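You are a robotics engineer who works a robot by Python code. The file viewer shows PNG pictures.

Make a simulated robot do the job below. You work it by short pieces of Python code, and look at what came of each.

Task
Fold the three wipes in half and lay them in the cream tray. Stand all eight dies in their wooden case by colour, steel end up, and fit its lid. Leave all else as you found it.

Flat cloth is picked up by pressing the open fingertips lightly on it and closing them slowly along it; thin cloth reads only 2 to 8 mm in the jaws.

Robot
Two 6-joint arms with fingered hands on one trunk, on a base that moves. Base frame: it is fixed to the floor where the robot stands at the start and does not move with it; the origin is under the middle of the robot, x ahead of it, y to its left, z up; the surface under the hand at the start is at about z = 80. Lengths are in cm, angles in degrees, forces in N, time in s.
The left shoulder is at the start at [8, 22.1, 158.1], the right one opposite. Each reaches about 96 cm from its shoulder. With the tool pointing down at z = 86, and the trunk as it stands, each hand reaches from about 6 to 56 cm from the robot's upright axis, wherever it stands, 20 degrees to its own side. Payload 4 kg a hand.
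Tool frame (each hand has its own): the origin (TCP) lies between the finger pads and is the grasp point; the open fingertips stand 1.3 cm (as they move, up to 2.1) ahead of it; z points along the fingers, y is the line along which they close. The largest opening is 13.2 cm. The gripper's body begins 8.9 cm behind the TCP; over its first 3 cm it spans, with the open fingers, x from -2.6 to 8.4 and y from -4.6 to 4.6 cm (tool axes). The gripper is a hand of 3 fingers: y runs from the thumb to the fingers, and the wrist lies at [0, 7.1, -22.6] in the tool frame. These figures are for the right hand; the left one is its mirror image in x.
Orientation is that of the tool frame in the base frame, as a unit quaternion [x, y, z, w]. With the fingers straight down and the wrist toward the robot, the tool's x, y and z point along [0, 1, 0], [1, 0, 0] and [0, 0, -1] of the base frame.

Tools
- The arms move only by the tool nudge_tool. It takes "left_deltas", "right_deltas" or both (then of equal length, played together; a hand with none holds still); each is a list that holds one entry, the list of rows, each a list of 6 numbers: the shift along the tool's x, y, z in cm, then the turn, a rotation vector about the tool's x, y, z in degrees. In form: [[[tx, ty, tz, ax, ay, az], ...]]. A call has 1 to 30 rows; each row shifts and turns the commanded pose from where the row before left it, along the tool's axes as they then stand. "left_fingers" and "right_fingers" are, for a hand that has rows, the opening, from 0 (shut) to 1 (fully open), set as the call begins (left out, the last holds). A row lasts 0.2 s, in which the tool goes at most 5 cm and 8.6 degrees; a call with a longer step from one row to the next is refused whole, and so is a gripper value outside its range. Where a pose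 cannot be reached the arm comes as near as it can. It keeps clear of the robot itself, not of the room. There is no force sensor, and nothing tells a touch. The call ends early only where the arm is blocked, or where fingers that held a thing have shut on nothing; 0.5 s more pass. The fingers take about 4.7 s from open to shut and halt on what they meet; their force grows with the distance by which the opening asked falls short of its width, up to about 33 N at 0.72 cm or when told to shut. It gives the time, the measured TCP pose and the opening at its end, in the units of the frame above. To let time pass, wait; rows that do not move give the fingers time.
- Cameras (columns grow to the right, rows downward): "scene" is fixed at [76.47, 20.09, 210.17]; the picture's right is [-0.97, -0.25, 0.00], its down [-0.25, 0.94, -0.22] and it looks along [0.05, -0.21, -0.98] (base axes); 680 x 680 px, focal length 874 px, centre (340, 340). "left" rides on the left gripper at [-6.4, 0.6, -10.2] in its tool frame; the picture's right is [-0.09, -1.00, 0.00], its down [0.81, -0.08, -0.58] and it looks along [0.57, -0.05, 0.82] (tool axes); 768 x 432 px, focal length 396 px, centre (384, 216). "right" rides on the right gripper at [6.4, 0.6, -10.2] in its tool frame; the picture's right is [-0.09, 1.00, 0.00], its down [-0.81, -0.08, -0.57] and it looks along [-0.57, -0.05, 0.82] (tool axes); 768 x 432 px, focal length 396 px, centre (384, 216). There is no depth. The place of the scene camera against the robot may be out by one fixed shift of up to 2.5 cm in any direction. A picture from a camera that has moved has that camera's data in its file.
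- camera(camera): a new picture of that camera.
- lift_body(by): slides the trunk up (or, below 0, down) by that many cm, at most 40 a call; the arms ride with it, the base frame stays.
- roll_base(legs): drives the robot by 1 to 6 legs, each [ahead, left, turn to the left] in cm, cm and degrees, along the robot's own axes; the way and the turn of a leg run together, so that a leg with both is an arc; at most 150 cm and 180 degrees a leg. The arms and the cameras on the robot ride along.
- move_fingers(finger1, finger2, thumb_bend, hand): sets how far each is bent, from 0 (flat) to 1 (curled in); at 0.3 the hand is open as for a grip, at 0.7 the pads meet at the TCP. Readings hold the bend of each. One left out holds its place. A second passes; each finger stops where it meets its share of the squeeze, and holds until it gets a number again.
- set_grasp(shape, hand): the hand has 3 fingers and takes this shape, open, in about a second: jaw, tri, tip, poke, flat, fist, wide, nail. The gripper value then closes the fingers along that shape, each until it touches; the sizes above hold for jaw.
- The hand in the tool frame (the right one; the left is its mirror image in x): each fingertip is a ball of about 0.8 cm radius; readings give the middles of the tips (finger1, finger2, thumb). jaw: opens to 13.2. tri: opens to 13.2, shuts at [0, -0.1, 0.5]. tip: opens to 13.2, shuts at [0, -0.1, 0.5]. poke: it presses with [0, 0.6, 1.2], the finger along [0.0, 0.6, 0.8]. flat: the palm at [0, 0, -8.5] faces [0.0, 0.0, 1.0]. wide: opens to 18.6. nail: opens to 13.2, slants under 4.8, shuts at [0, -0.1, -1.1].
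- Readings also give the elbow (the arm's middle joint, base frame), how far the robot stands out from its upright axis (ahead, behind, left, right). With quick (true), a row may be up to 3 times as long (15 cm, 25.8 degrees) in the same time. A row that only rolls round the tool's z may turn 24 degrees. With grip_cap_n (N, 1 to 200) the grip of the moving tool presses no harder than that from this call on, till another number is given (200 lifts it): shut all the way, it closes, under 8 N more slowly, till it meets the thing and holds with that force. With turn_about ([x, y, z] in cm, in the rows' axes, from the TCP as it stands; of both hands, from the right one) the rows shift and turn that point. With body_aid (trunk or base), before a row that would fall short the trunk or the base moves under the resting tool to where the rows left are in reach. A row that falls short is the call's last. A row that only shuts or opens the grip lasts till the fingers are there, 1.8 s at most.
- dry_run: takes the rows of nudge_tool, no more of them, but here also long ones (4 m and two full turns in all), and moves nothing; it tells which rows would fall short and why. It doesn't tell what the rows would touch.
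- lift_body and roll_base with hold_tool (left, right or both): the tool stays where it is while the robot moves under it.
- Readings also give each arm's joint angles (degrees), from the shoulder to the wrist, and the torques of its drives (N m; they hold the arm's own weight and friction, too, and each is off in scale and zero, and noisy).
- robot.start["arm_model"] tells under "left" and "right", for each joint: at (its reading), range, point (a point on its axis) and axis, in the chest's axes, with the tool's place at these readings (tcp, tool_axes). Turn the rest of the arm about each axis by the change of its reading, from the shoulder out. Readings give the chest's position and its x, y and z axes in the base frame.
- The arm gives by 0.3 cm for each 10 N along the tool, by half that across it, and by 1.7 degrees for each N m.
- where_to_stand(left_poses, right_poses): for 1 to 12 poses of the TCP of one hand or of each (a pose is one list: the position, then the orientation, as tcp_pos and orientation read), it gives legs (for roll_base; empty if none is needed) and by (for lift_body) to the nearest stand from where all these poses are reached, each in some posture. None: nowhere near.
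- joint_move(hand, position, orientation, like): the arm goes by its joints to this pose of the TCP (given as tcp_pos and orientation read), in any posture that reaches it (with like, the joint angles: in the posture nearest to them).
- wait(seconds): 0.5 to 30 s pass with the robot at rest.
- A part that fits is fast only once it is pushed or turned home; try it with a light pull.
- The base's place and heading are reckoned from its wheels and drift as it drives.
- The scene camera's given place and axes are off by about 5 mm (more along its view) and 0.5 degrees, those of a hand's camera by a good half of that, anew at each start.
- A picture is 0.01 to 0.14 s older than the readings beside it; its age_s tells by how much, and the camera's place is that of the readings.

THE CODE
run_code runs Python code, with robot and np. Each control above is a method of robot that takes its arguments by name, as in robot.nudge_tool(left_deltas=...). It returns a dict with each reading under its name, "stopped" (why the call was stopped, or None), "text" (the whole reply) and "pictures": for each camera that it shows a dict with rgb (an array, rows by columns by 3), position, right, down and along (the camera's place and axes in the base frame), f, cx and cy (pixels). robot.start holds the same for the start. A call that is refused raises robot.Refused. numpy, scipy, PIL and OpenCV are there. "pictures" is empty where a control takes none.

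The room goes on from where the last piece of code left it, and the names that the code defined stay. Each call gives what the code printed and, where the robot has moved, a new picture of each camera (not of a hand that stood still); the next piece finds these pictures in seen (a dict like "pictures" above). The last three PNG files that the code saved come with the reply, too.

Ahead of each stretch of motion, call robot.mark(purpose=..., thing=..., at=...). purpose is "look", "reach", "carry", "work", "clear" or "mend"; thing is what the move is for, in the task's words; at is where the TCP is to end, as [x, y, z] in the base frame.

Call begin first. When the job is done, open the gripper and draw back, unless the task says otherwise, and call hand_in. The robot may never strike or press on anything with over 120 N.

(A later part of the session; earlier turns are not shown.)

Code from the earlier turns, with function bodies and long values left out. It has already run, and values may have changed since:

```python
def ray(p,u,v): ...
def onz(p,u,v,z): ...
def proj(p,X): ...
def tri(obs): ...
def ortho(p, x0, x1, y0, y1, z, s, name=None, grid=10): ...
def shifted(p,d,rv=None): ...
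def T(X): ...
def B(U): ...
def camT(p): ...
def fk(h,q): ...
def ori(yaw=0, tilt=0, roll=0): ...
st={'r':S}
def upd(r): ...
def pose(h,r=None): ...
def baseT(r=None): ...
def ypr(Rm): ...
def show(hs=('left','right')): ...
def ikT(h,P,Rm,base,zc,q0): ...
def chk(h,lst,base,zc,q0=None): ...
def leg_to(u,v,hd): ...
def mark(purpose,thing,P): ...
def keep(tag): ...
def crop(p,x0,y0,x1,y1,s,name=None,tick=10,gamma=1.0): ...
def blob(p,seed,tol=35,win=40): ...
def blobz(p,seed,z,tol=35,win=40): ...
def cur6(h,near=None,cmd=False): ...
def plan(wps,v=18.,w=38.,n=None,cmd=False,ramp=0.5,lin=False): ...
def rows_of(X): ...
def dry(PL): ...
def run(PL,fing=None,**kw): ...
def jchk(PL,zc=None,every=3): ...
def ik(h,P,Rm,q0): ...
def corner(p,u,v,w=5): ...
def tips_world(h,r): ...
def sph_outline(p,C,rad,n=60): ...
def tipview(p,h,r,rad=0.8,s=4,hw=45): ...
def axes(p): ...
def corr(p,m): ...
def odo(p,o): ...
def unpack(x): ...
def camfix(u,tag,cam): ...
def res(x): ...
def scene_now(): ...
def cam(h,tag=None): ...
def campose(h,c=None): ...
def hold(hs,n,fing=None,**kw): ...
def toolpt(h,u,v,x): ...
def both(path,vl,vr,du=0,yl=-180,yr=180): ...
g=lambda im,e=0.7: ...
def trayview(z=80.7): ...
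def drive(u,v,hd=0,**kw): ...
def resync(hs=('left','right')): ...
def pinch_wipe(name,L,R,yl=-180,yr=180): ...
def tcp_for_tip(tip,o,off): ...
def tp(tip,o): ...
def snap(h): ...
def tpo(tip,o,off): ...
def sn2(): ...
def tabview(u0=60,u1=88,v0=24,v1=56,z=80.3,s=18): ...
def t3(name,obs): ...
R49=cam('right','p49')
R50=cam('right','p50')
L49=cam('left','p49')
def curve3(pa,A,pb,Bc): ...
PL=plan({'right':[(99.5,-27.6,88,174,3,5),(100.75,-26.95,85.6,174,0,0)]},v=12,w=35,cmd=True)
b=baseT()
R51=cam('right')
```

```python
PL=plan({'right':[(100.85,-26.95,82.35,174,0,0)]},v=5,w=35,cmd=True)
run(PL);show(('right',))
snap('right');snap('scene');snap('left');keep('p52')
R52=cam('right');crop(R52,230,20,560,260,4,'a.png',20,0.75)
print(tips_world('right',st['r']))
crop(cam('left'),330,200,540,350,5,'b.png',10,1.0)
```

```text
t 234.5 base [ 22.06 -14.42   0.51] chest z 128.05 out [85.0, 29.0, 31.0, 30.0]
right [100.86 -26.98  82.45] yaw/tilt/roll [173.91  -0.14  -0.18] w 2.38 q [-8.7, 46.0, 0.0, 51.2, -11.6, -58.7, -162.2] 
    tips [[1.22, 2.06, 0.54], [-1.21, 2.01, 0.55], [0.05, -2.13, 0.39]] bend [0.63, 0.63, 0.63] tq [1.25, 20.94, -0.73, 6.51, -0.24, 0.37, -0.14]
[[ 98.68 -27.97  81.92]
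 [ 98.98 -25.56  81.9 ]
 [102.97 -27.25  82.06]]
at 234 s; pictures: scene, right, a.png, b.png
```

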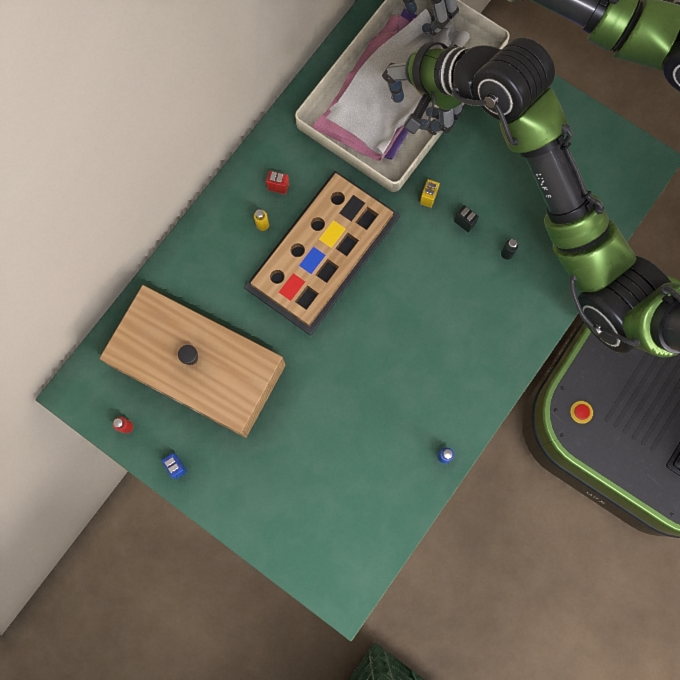

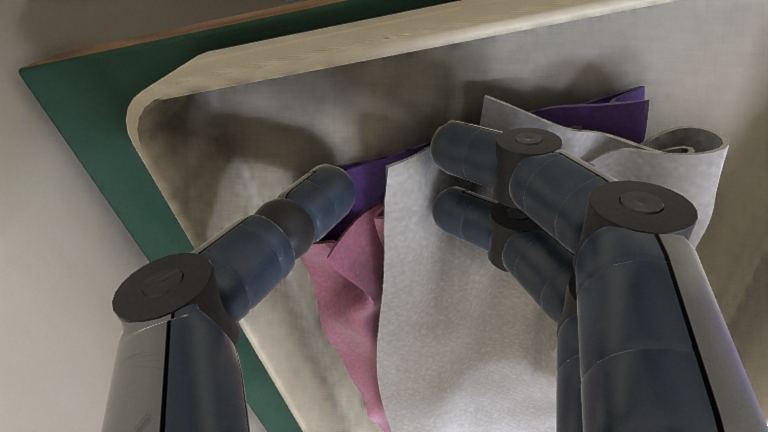

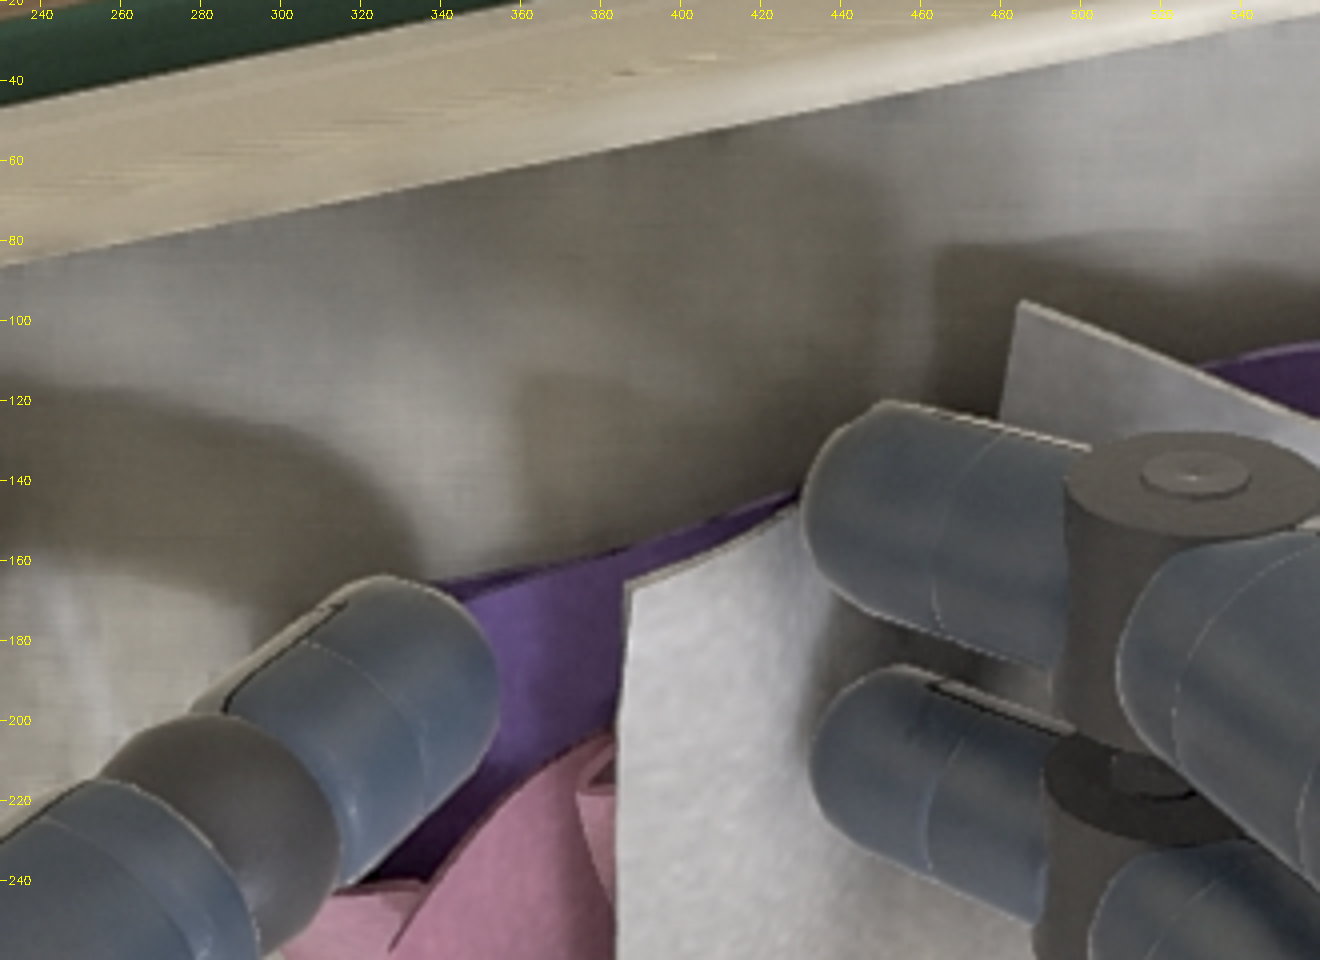

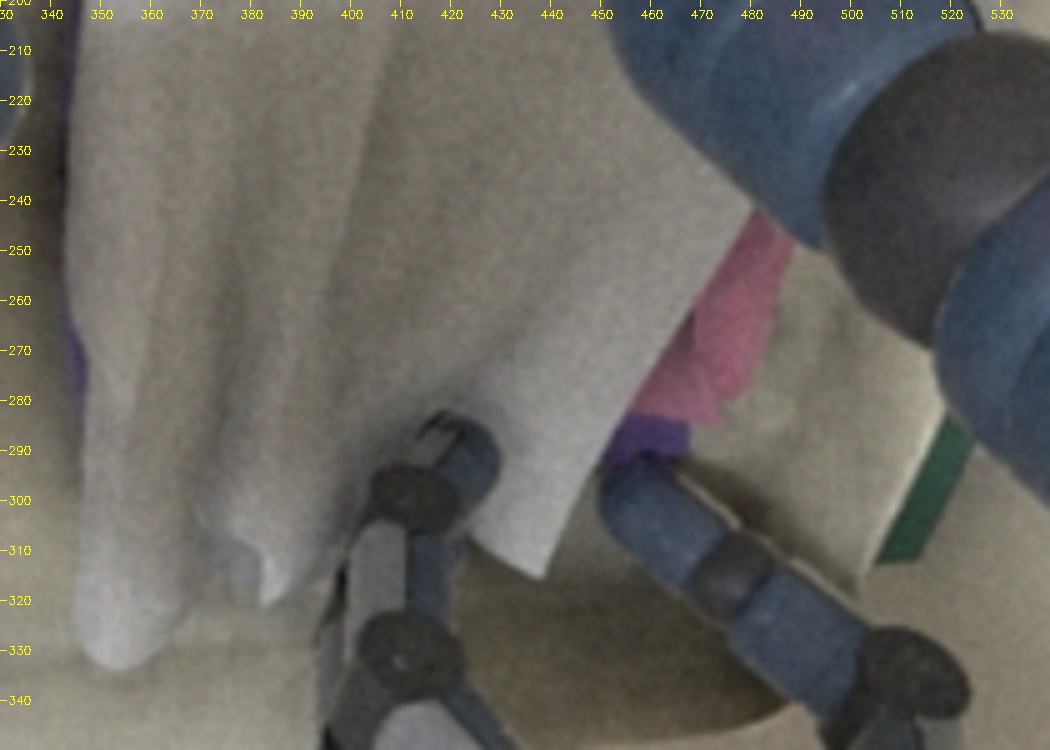

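```python
t3('corner',[(R52,387,165),(cam('left'),438,315.5)])
PL=plan({'right':[(99.95,-26.75,82.4,174,0,0)]},v=5,w=35,cmd=True,n=5,ramp=0.2)
PL={'right':np.vstack([PL['right'],PL['right'][-1:],PL['right'][-1:],PL['right'][-1:]])}
run(PL,fing=0.0,grip_cap_n=10);show(('right',))
snap('right');snap('scene');snap('left');keep('p53')
R53=cam('right');crop(R53,260,60,560,280,4,'a.png',20,0.75)
print(tips_world('right',st['r']))
crop(cam('left'),330,200,540,350,5,'b.png',10,1.0)
```

```text
corner [100.89 -28.17  82.68] [0.01 0.01]
t 236.4 base [ 22.05 -14.43   0.51] chest z 128.04 out [83.0, 29.0, 31.0, 30.0]
right [ 99.94 -26.67  82.52] yaw/tilt/roll [174.01  -0.14  -0.18] w 0.0 q [-9.1, 44.1, 0.0, 54.9, -11.6, -60.5, -162.2] 
    tips [[1.25, 0.27, 0.46], [-1.16, 0.66, 0.54], [0.01, -0.5, 0.28]] bend [0.72, 0.7, 0.7] tq [0.91, 20.15, -0.73, 5.85, -0.26, 0.51, -0.14]
[[ 99.54 -27.89  82.06]
 [ 99.41 -25.45  81.98]
 [100.44 -26.74  82.24]]
at 236 s; pictures: scene, right, a.png, b.png
```

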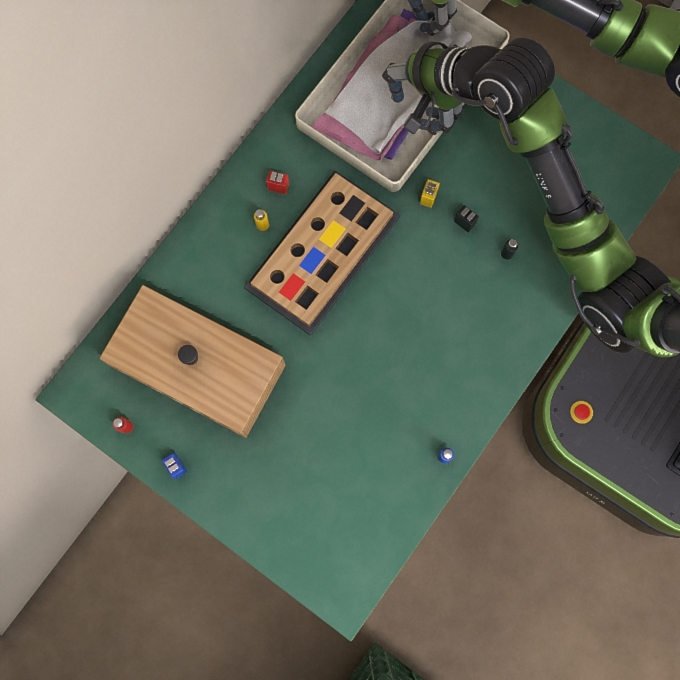

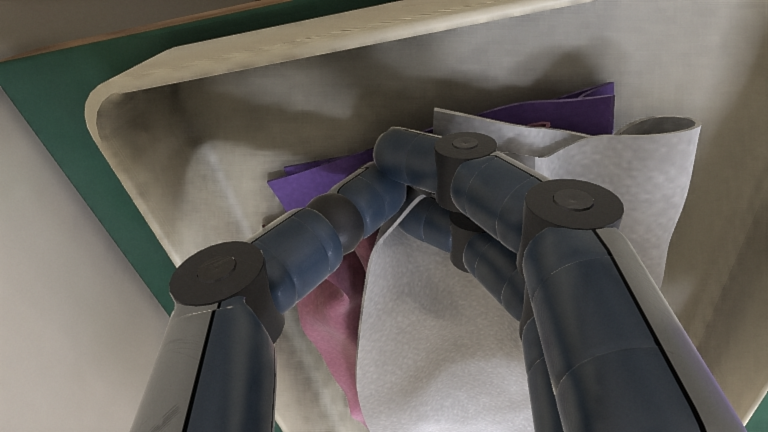

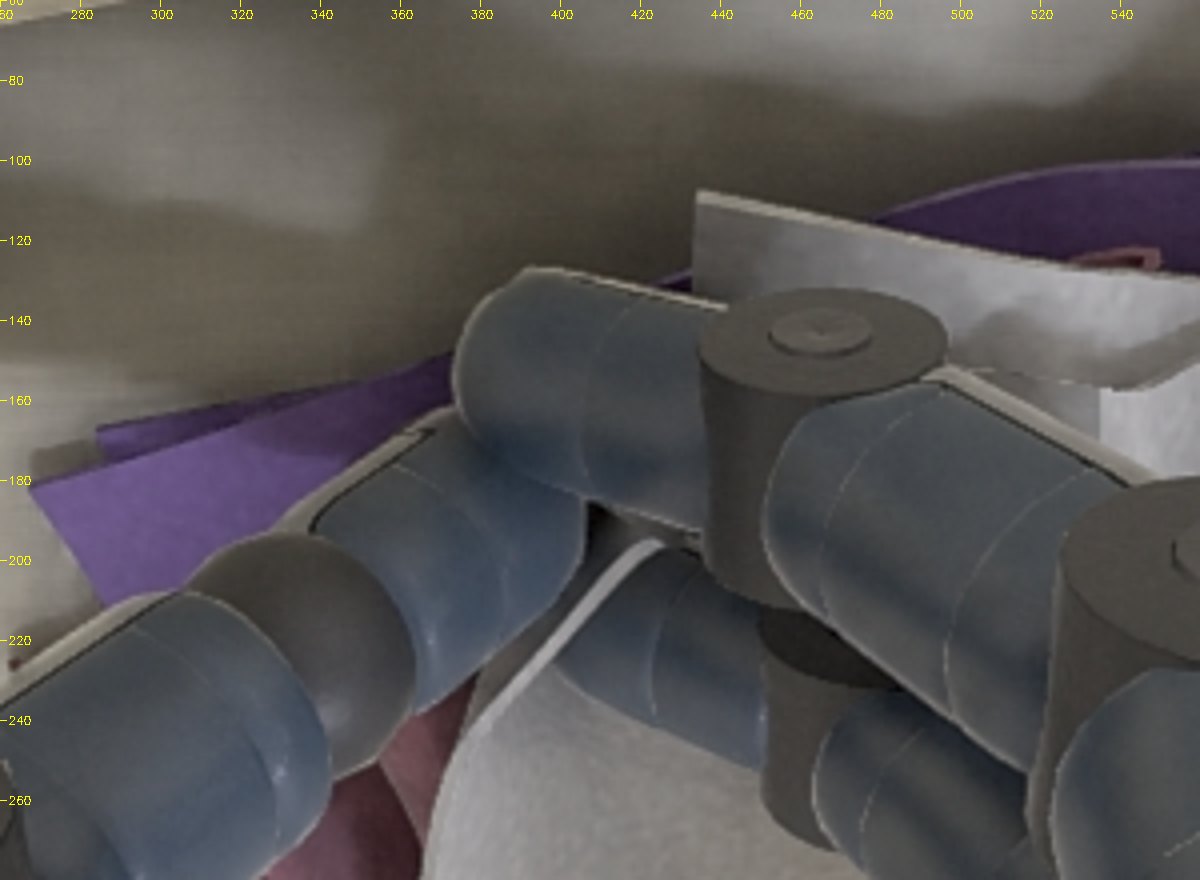

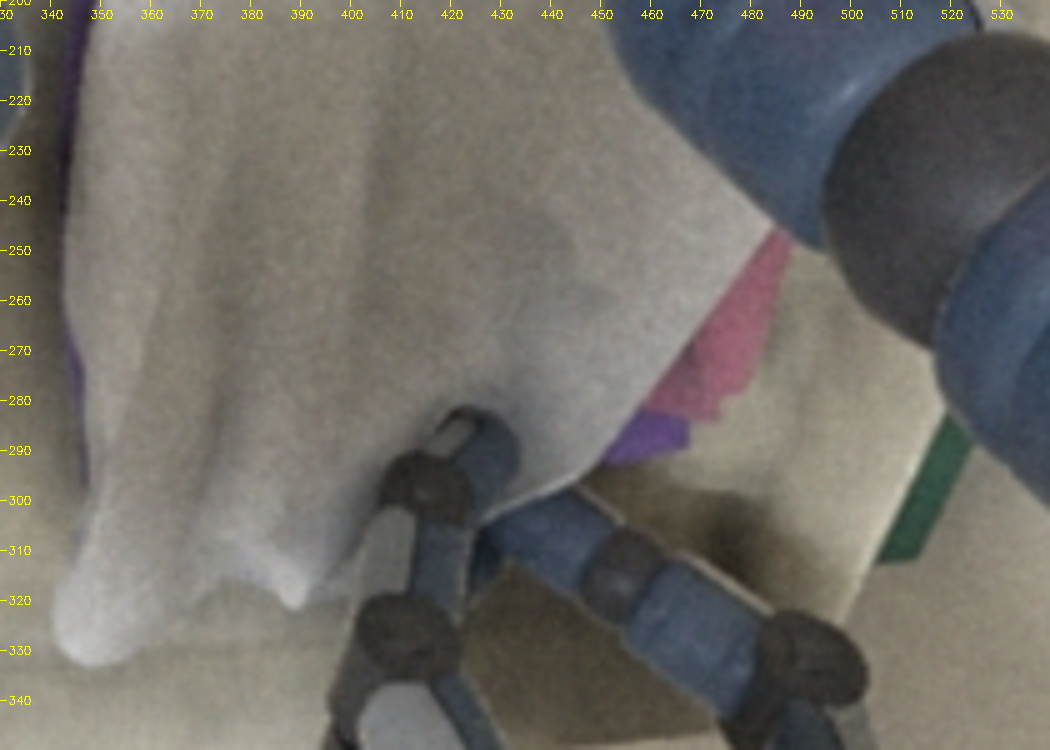

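```python
PL=plan({'right':[(100.3,-26.6,84,174,2,0),(101.3,-26.0,88.5,174,10,0)]},v=5,w=20,cmd=True)
mark('work','white wipe',(101.3,-26,88.5))
run(PL);show(('right',))
snap('right');snap('scene');snap('left');keep('p54')
R54=cam('right');crop(R54,300,0,700,280,3,'a.png',20,0.75)
crop(cam('left'),320,200,560,400,5,'b.png',10,1.0)
crop(scene_now(),370,0,490,90,9,'c.png',10,0.7)
```

```text
t 238.8 base [ 22.06 -14.42   0.51] chest z 128.05 out [84.0, 29.0, 31.0, 30.0]
right [101.25 -25.97  88.61] yaw/tilt/roll [174.     9.8    0.09] w 0.0 q [-10.1, 40.7, 0.0, 68.7, -13.6, -61.3, -161.8] 
    tips [[1.18, 0.26, 0.48], [-1.16, 0.66, 0.54], [0.01, -0.5, 0.28]] bend [0.72, 0.7, 0.7] tq [0.96, 20.83, -0.78, 6.82, -0.17, 0.58, -0.14]
at 239 s; pictures: scene, right, a.png, b.png, c.png
```

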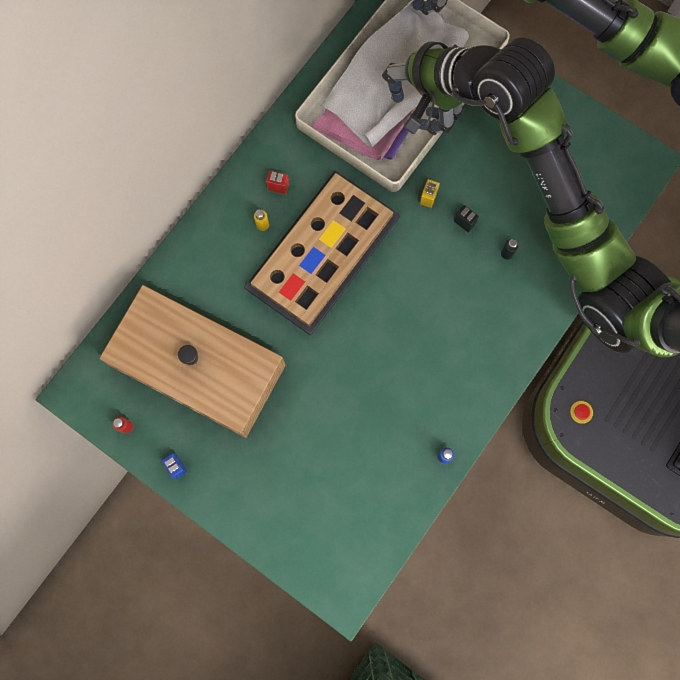

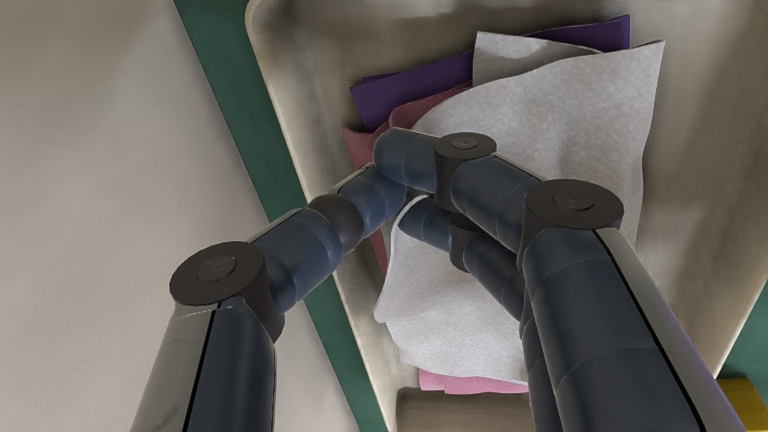

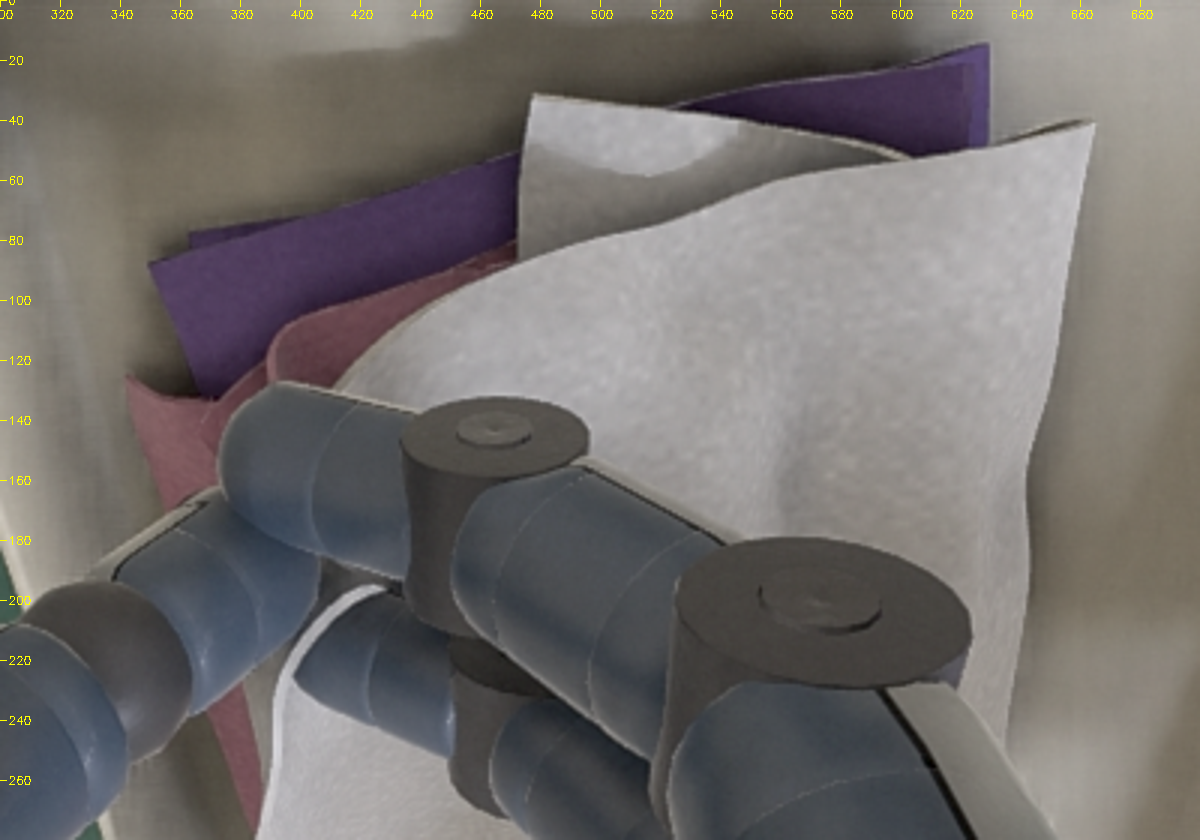

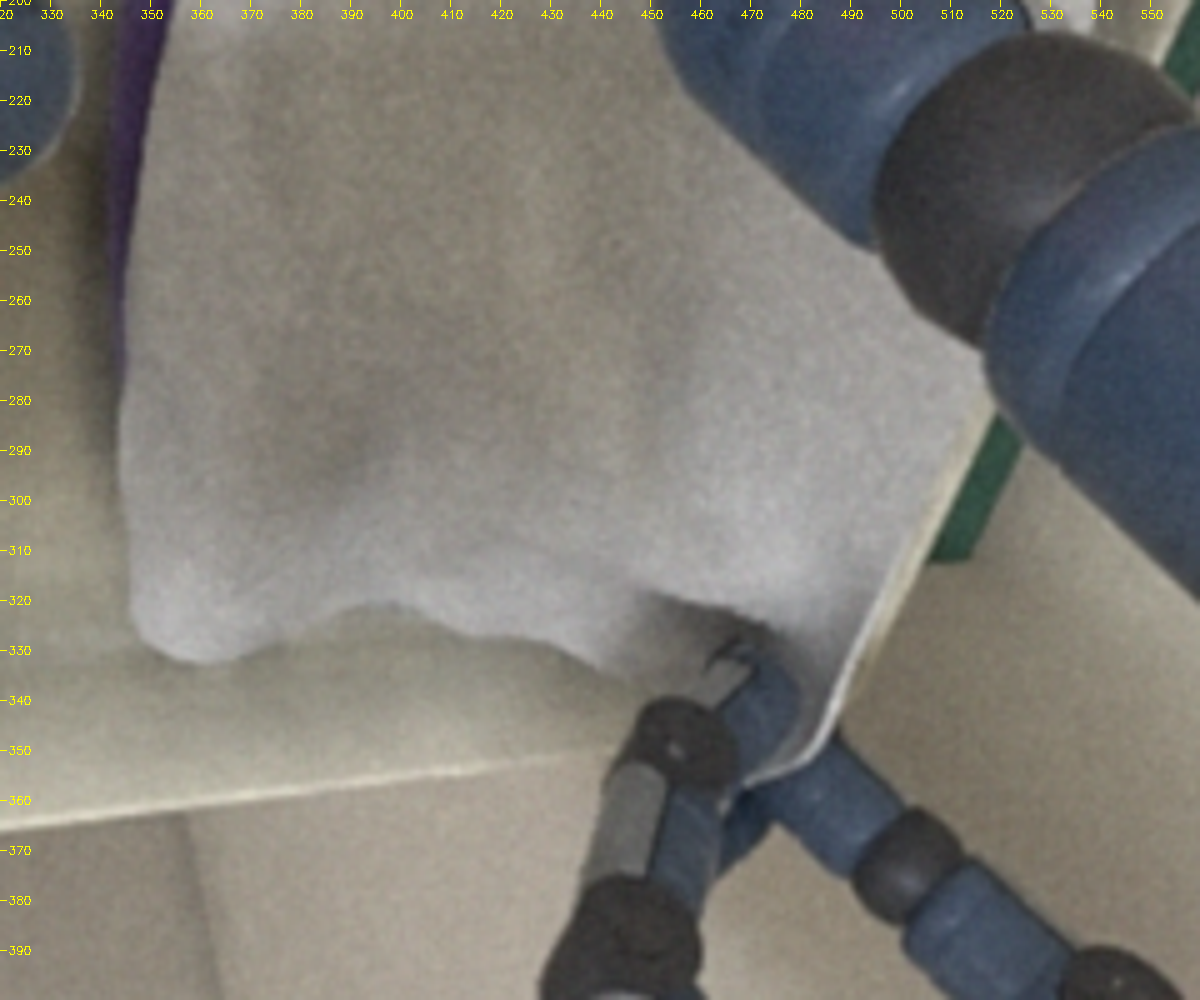

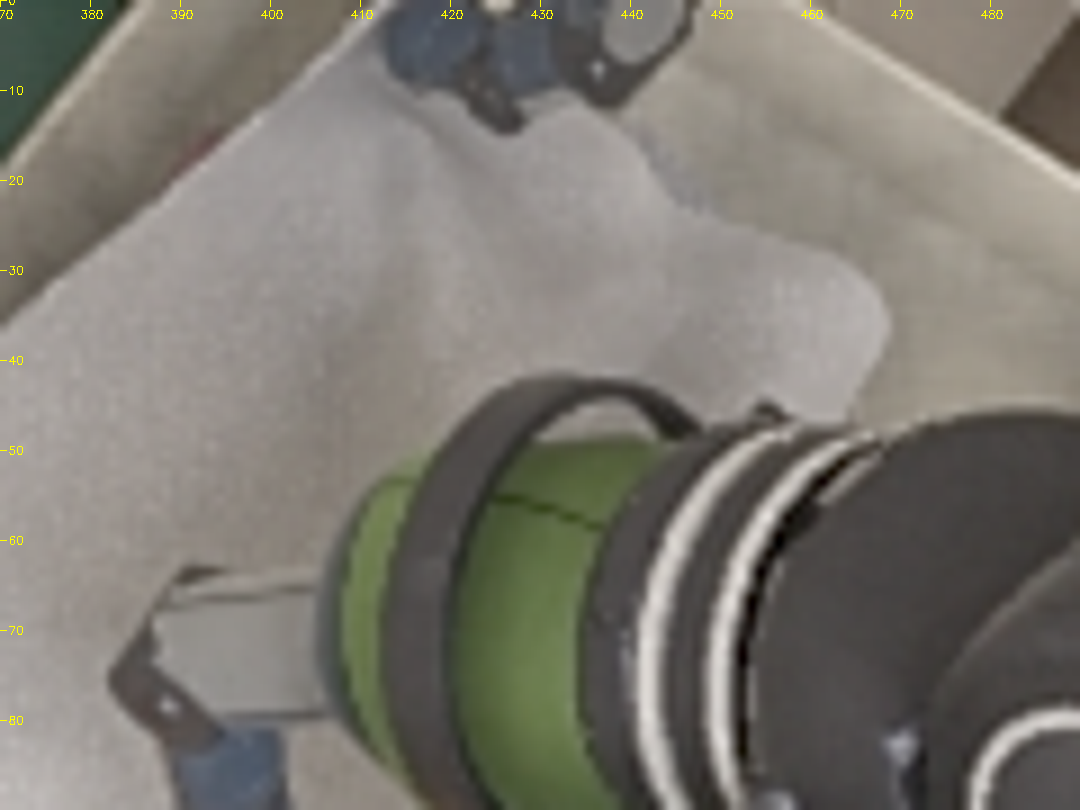

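```python
trayview(82)
Lc=cam('left');Sn=scene_now()
print('lower corner on z82.9',onz(R54,477.5,31.5,82.9),onz(R54,477.5,31.5,82.5))
t3('roll end',[(R54,664,41),(Lc,346,322)])
crop(Lc,340,0,620,160,4,'b.png',20,1.0)
crop(Sn,305,45,435,170,8,'c.png',10,0.8)
```

```text
lower corner on z82.9 [ 98.45 -29.06  82.9 ] [ 98.44 -28.97  82.5 ]
roll end [ 92.27 -27.66  82.73] [0.04 0.04]
at 239 s; pictures: a.png, b.png, c.png
```

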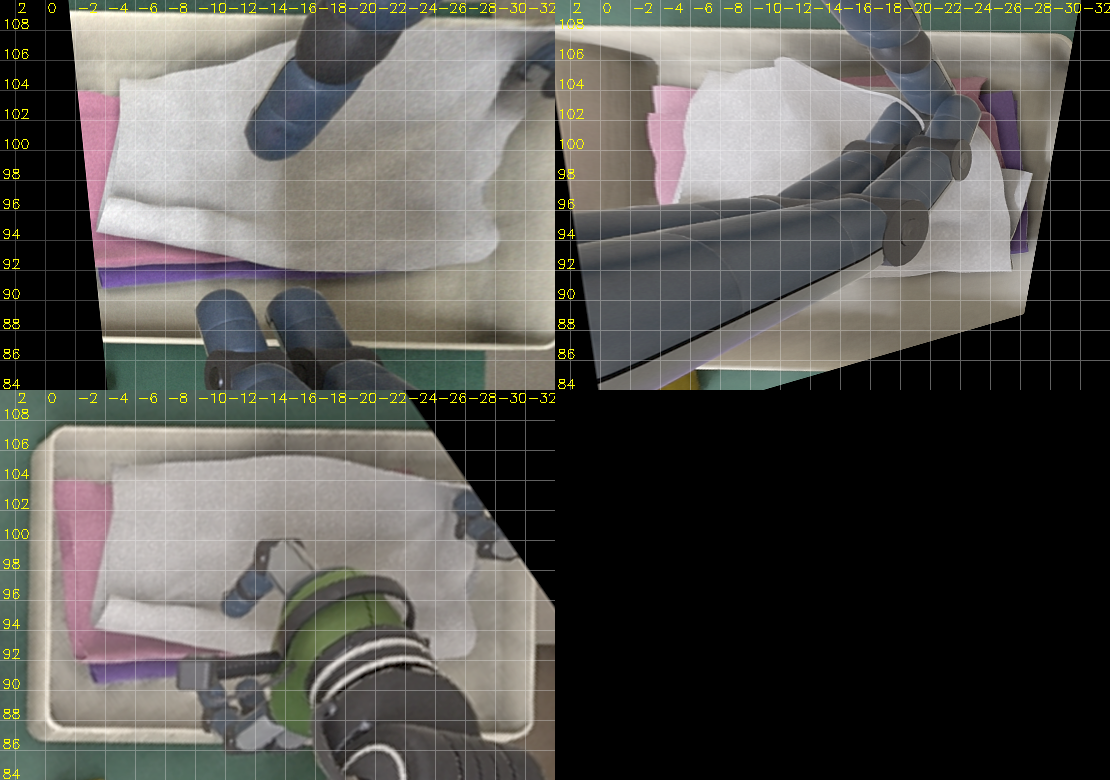

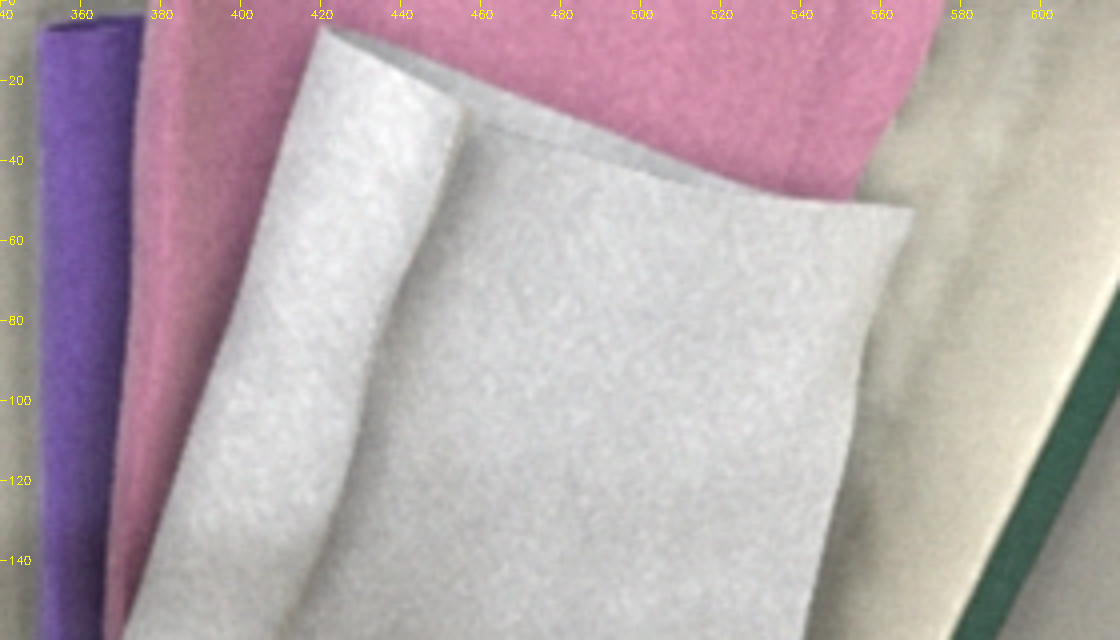

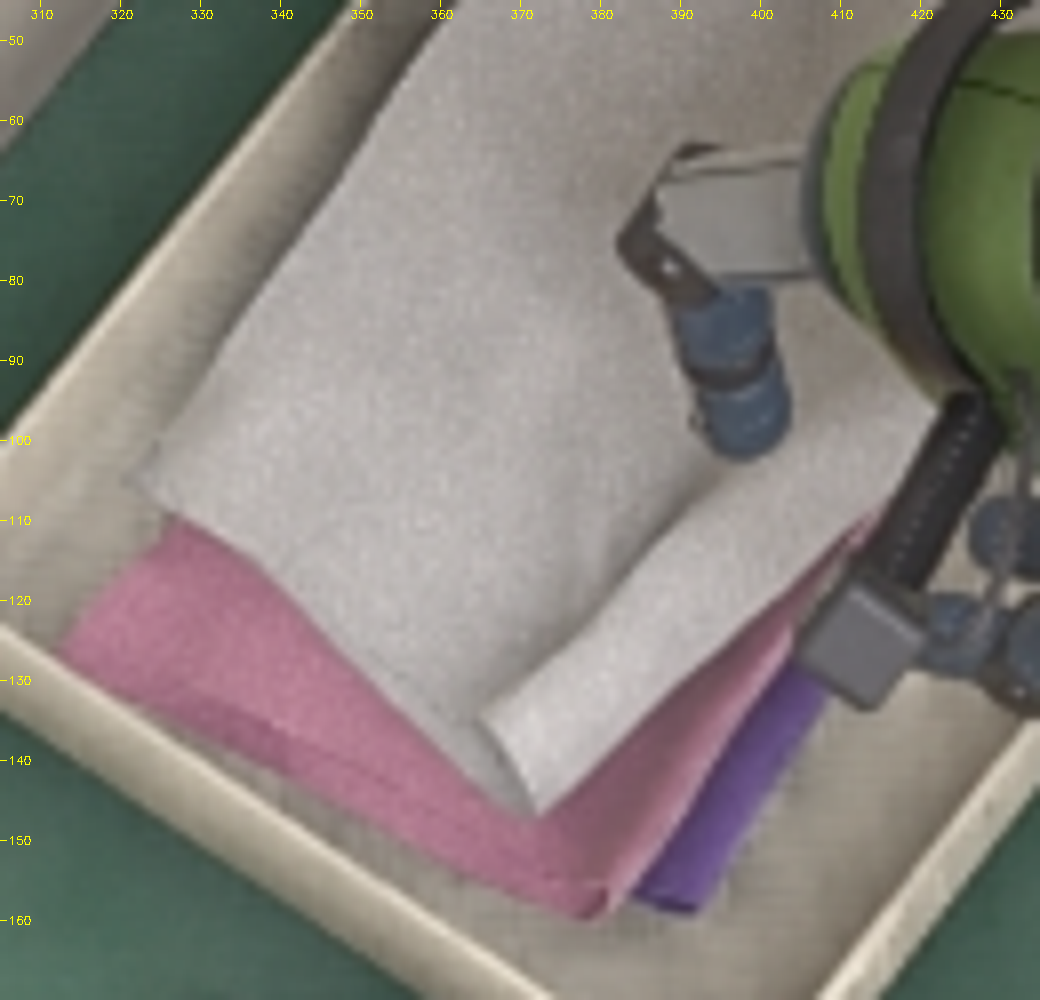

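```python
PL=plan({'right':[(98.5,-26.1,89.3,176,10,0),(94.8,-26.4,89.0,180,10,0)]},v=5,w=20,cmd=True)
jchk(PL)
mark('work','white wipe',(94.8,-26.4,89))
run(PL);show(('right',))
snap('right');snap('scene');snap('left');keep('p55')
R55=cam('right');crop(R55,220,0,620,280,3,'b.png',20,0.75)
crop(cam('left'),260,0,620,400,3,'c.png',20,1.0)
trayview(82)
```

```text
right max err 0.00 min [ -10.   30.    0.   68.  -14.  -69. -170.] max [ -10.   41.    0.   87.   -9.  -61. -162.] step [0. 1. 0. 3. 1. 1. 1.]
t 241.3 base [ 22.06 -14.42   0.51] chest z 128.05 out [77.0, 29.0, 31.0, 30.0]
right [ 94.81 -26.38  89.13] yaw/tilt/roll [-179.95   10.05    0.  ] w 0.0 q [-10.2, 30.4, 0.0, 87.6, -8.8, -68.5, -169.9] 
    tips [[1.18, 0.26, 0.48], [-1.16, 0.66, 0.54], [0.01, -0.5, 0.28]] bend [0.72, 0.7, 0.7] tq [1.19, 16.71, -0.41, 5.94, -0.12, 0.68, -0.09]
at 241 s; pictures: scene, right, b.png, c.png, a.png
```

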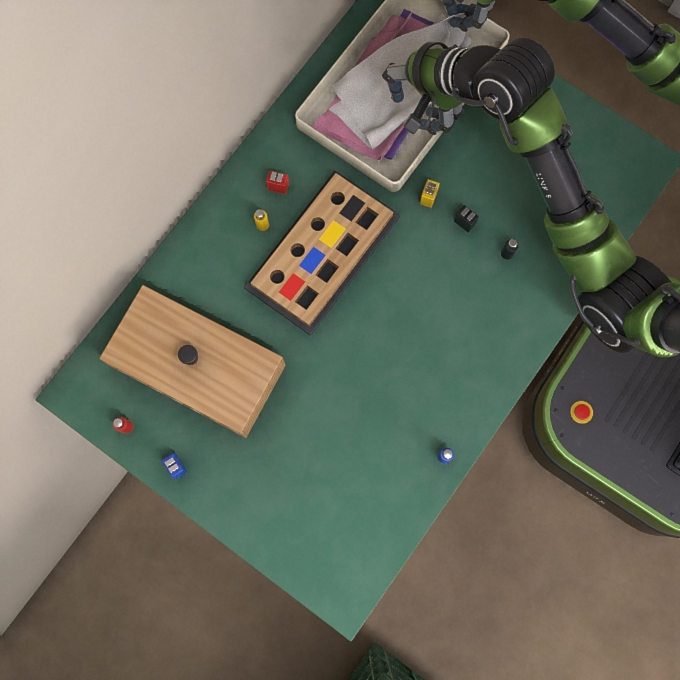

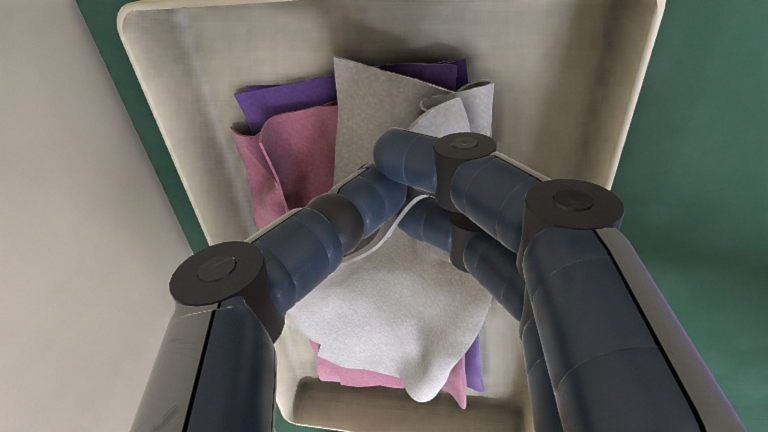

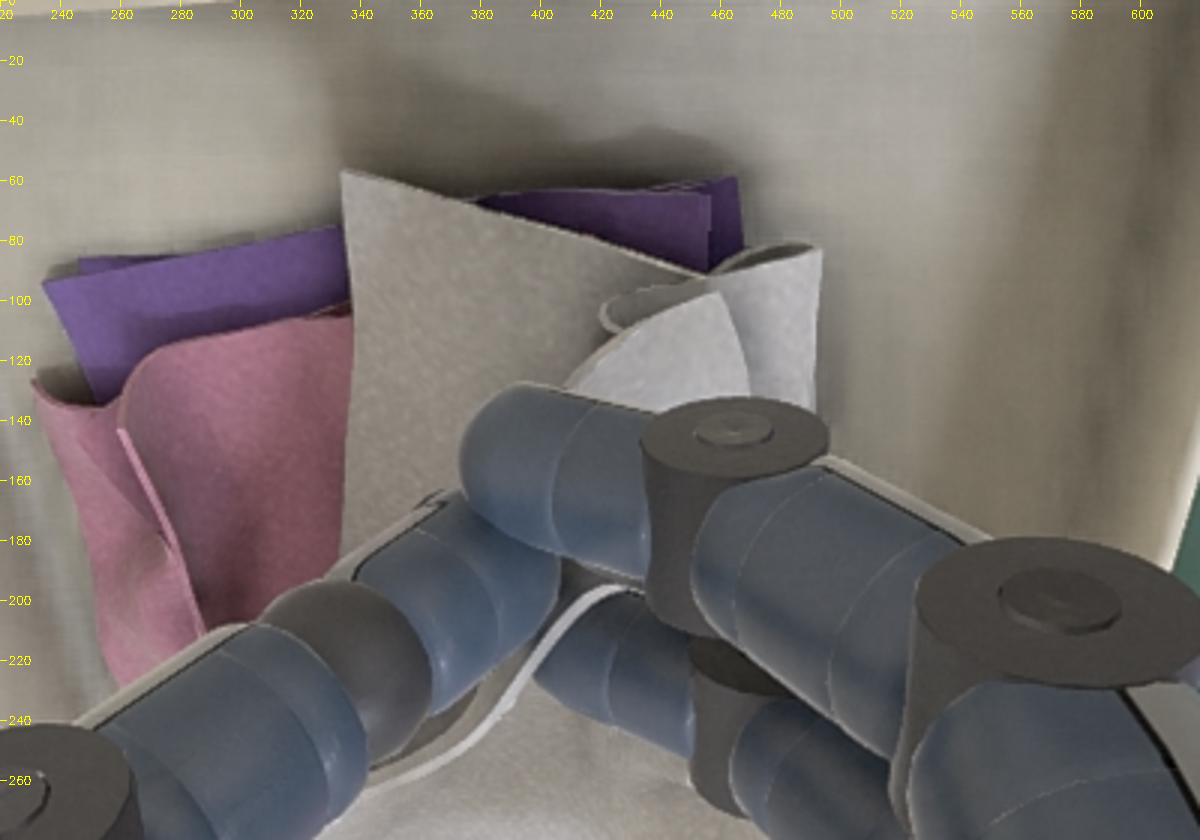

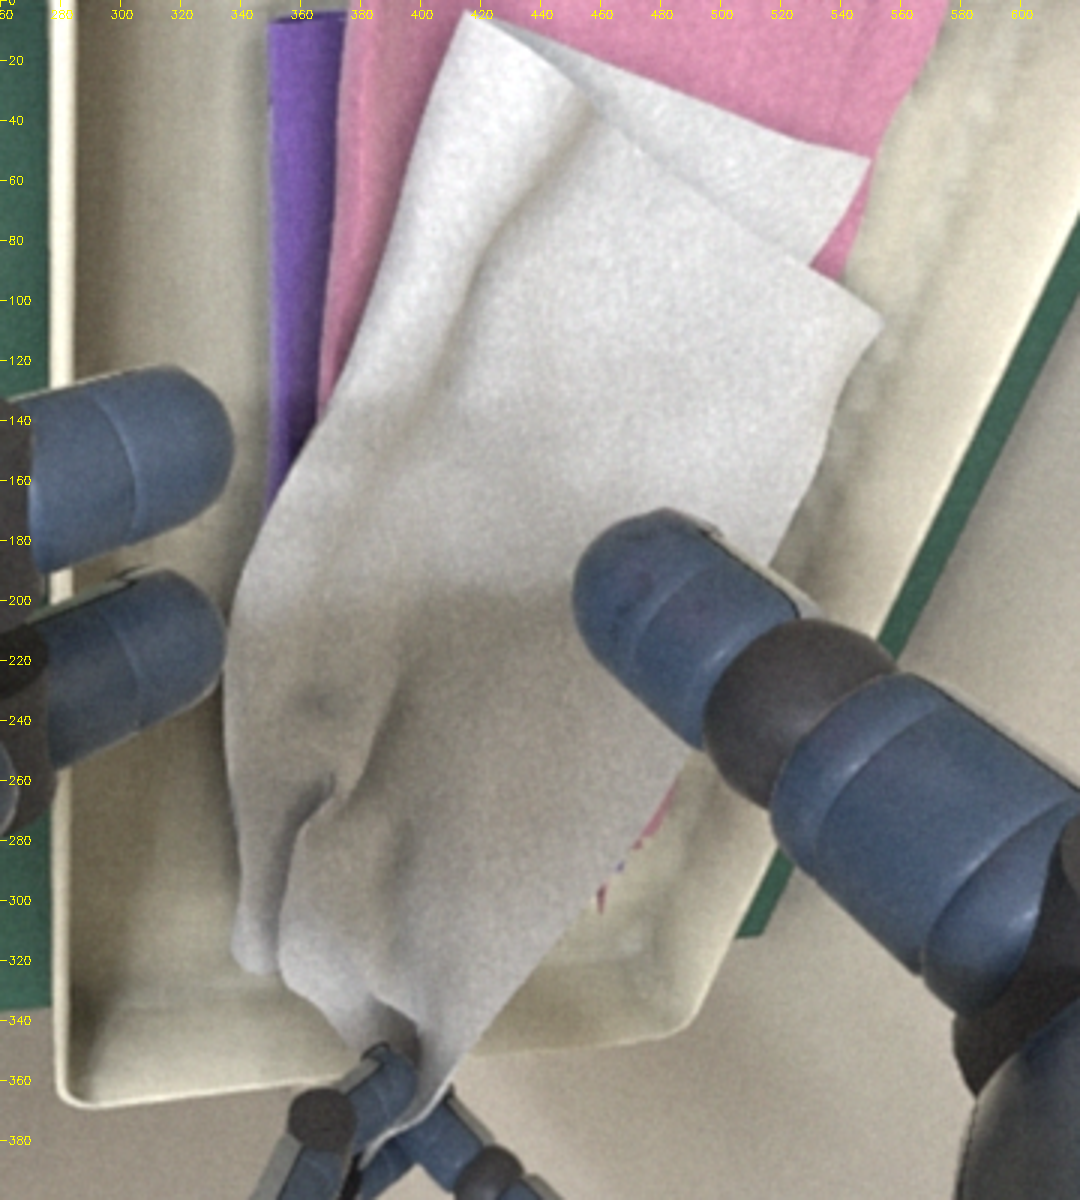

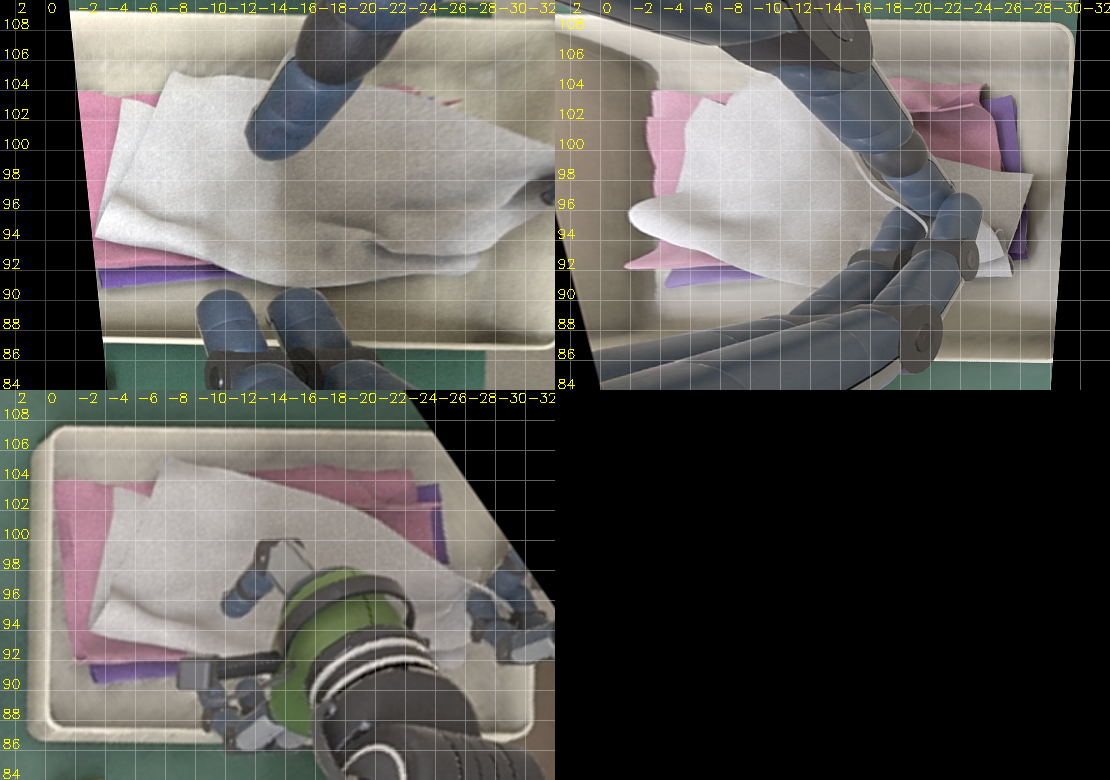

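```python
PL=plan({'right':[(92.8,-24,92.5,172,10,0),(90.3,-21.5,95,165,10,0)]},v=5,w=20,cmd=True)
jchk(PL)
print([l for l in robot.dry_run(right_deltas=[rows_of(PL['right'])])['text'].split('\n')][:3])
mark('work','white wipe',(90.3,-21.5,95))
run(PL);show(('right',))
snap('right');snap('scene');snap('left');keep('p56')
R56=cam('right');crop(R56,220,0,620,280,3,'b.png',20,0.75)
crop(cam('left'),260,0,620,432,3,'c.png',20,1.0)
trayview(82)
```

```text
right max err 0.00 min [ -18.   30.    0.   87.  -24.  -84. -170.] max [ -10.   31.    0.   97.   -9.  -69. -152.] step [1. 0. 0. 1. 2. 2. 2.]
['every row is in reach', 'right fingertips at the last pose, as now bent (base frame): [[76.3, -52.5, 94.6], [77.4, -50.3, 94.6], [77.6, -52.0, 94.9]]']
t 244.0 base [ 22.06 -14.42   0.51] chest z 128.05 out [74.0, 29.0, 31.0, 31.0]
right [ 90.3  -21.41  95.11] yaw/tilt/roll [165.03   9.59  -0.03] w 0.0 q [-18.4, 31.5, 0.0, 97.1, -23.6, -84.1, -152.4] 
    tips [[1.18, 0.26, 0.48], [-1.16, 0.66, 0.54], [0.01, -0.5, 0.28]] bend [0.72, 0.7, 0.7] tq [0.46, 17.69, -0.89, 5.31, -0.49, 0.51, -0.08]
at 244 s; pictures: scene, right, b.png, c.png, a.png
```

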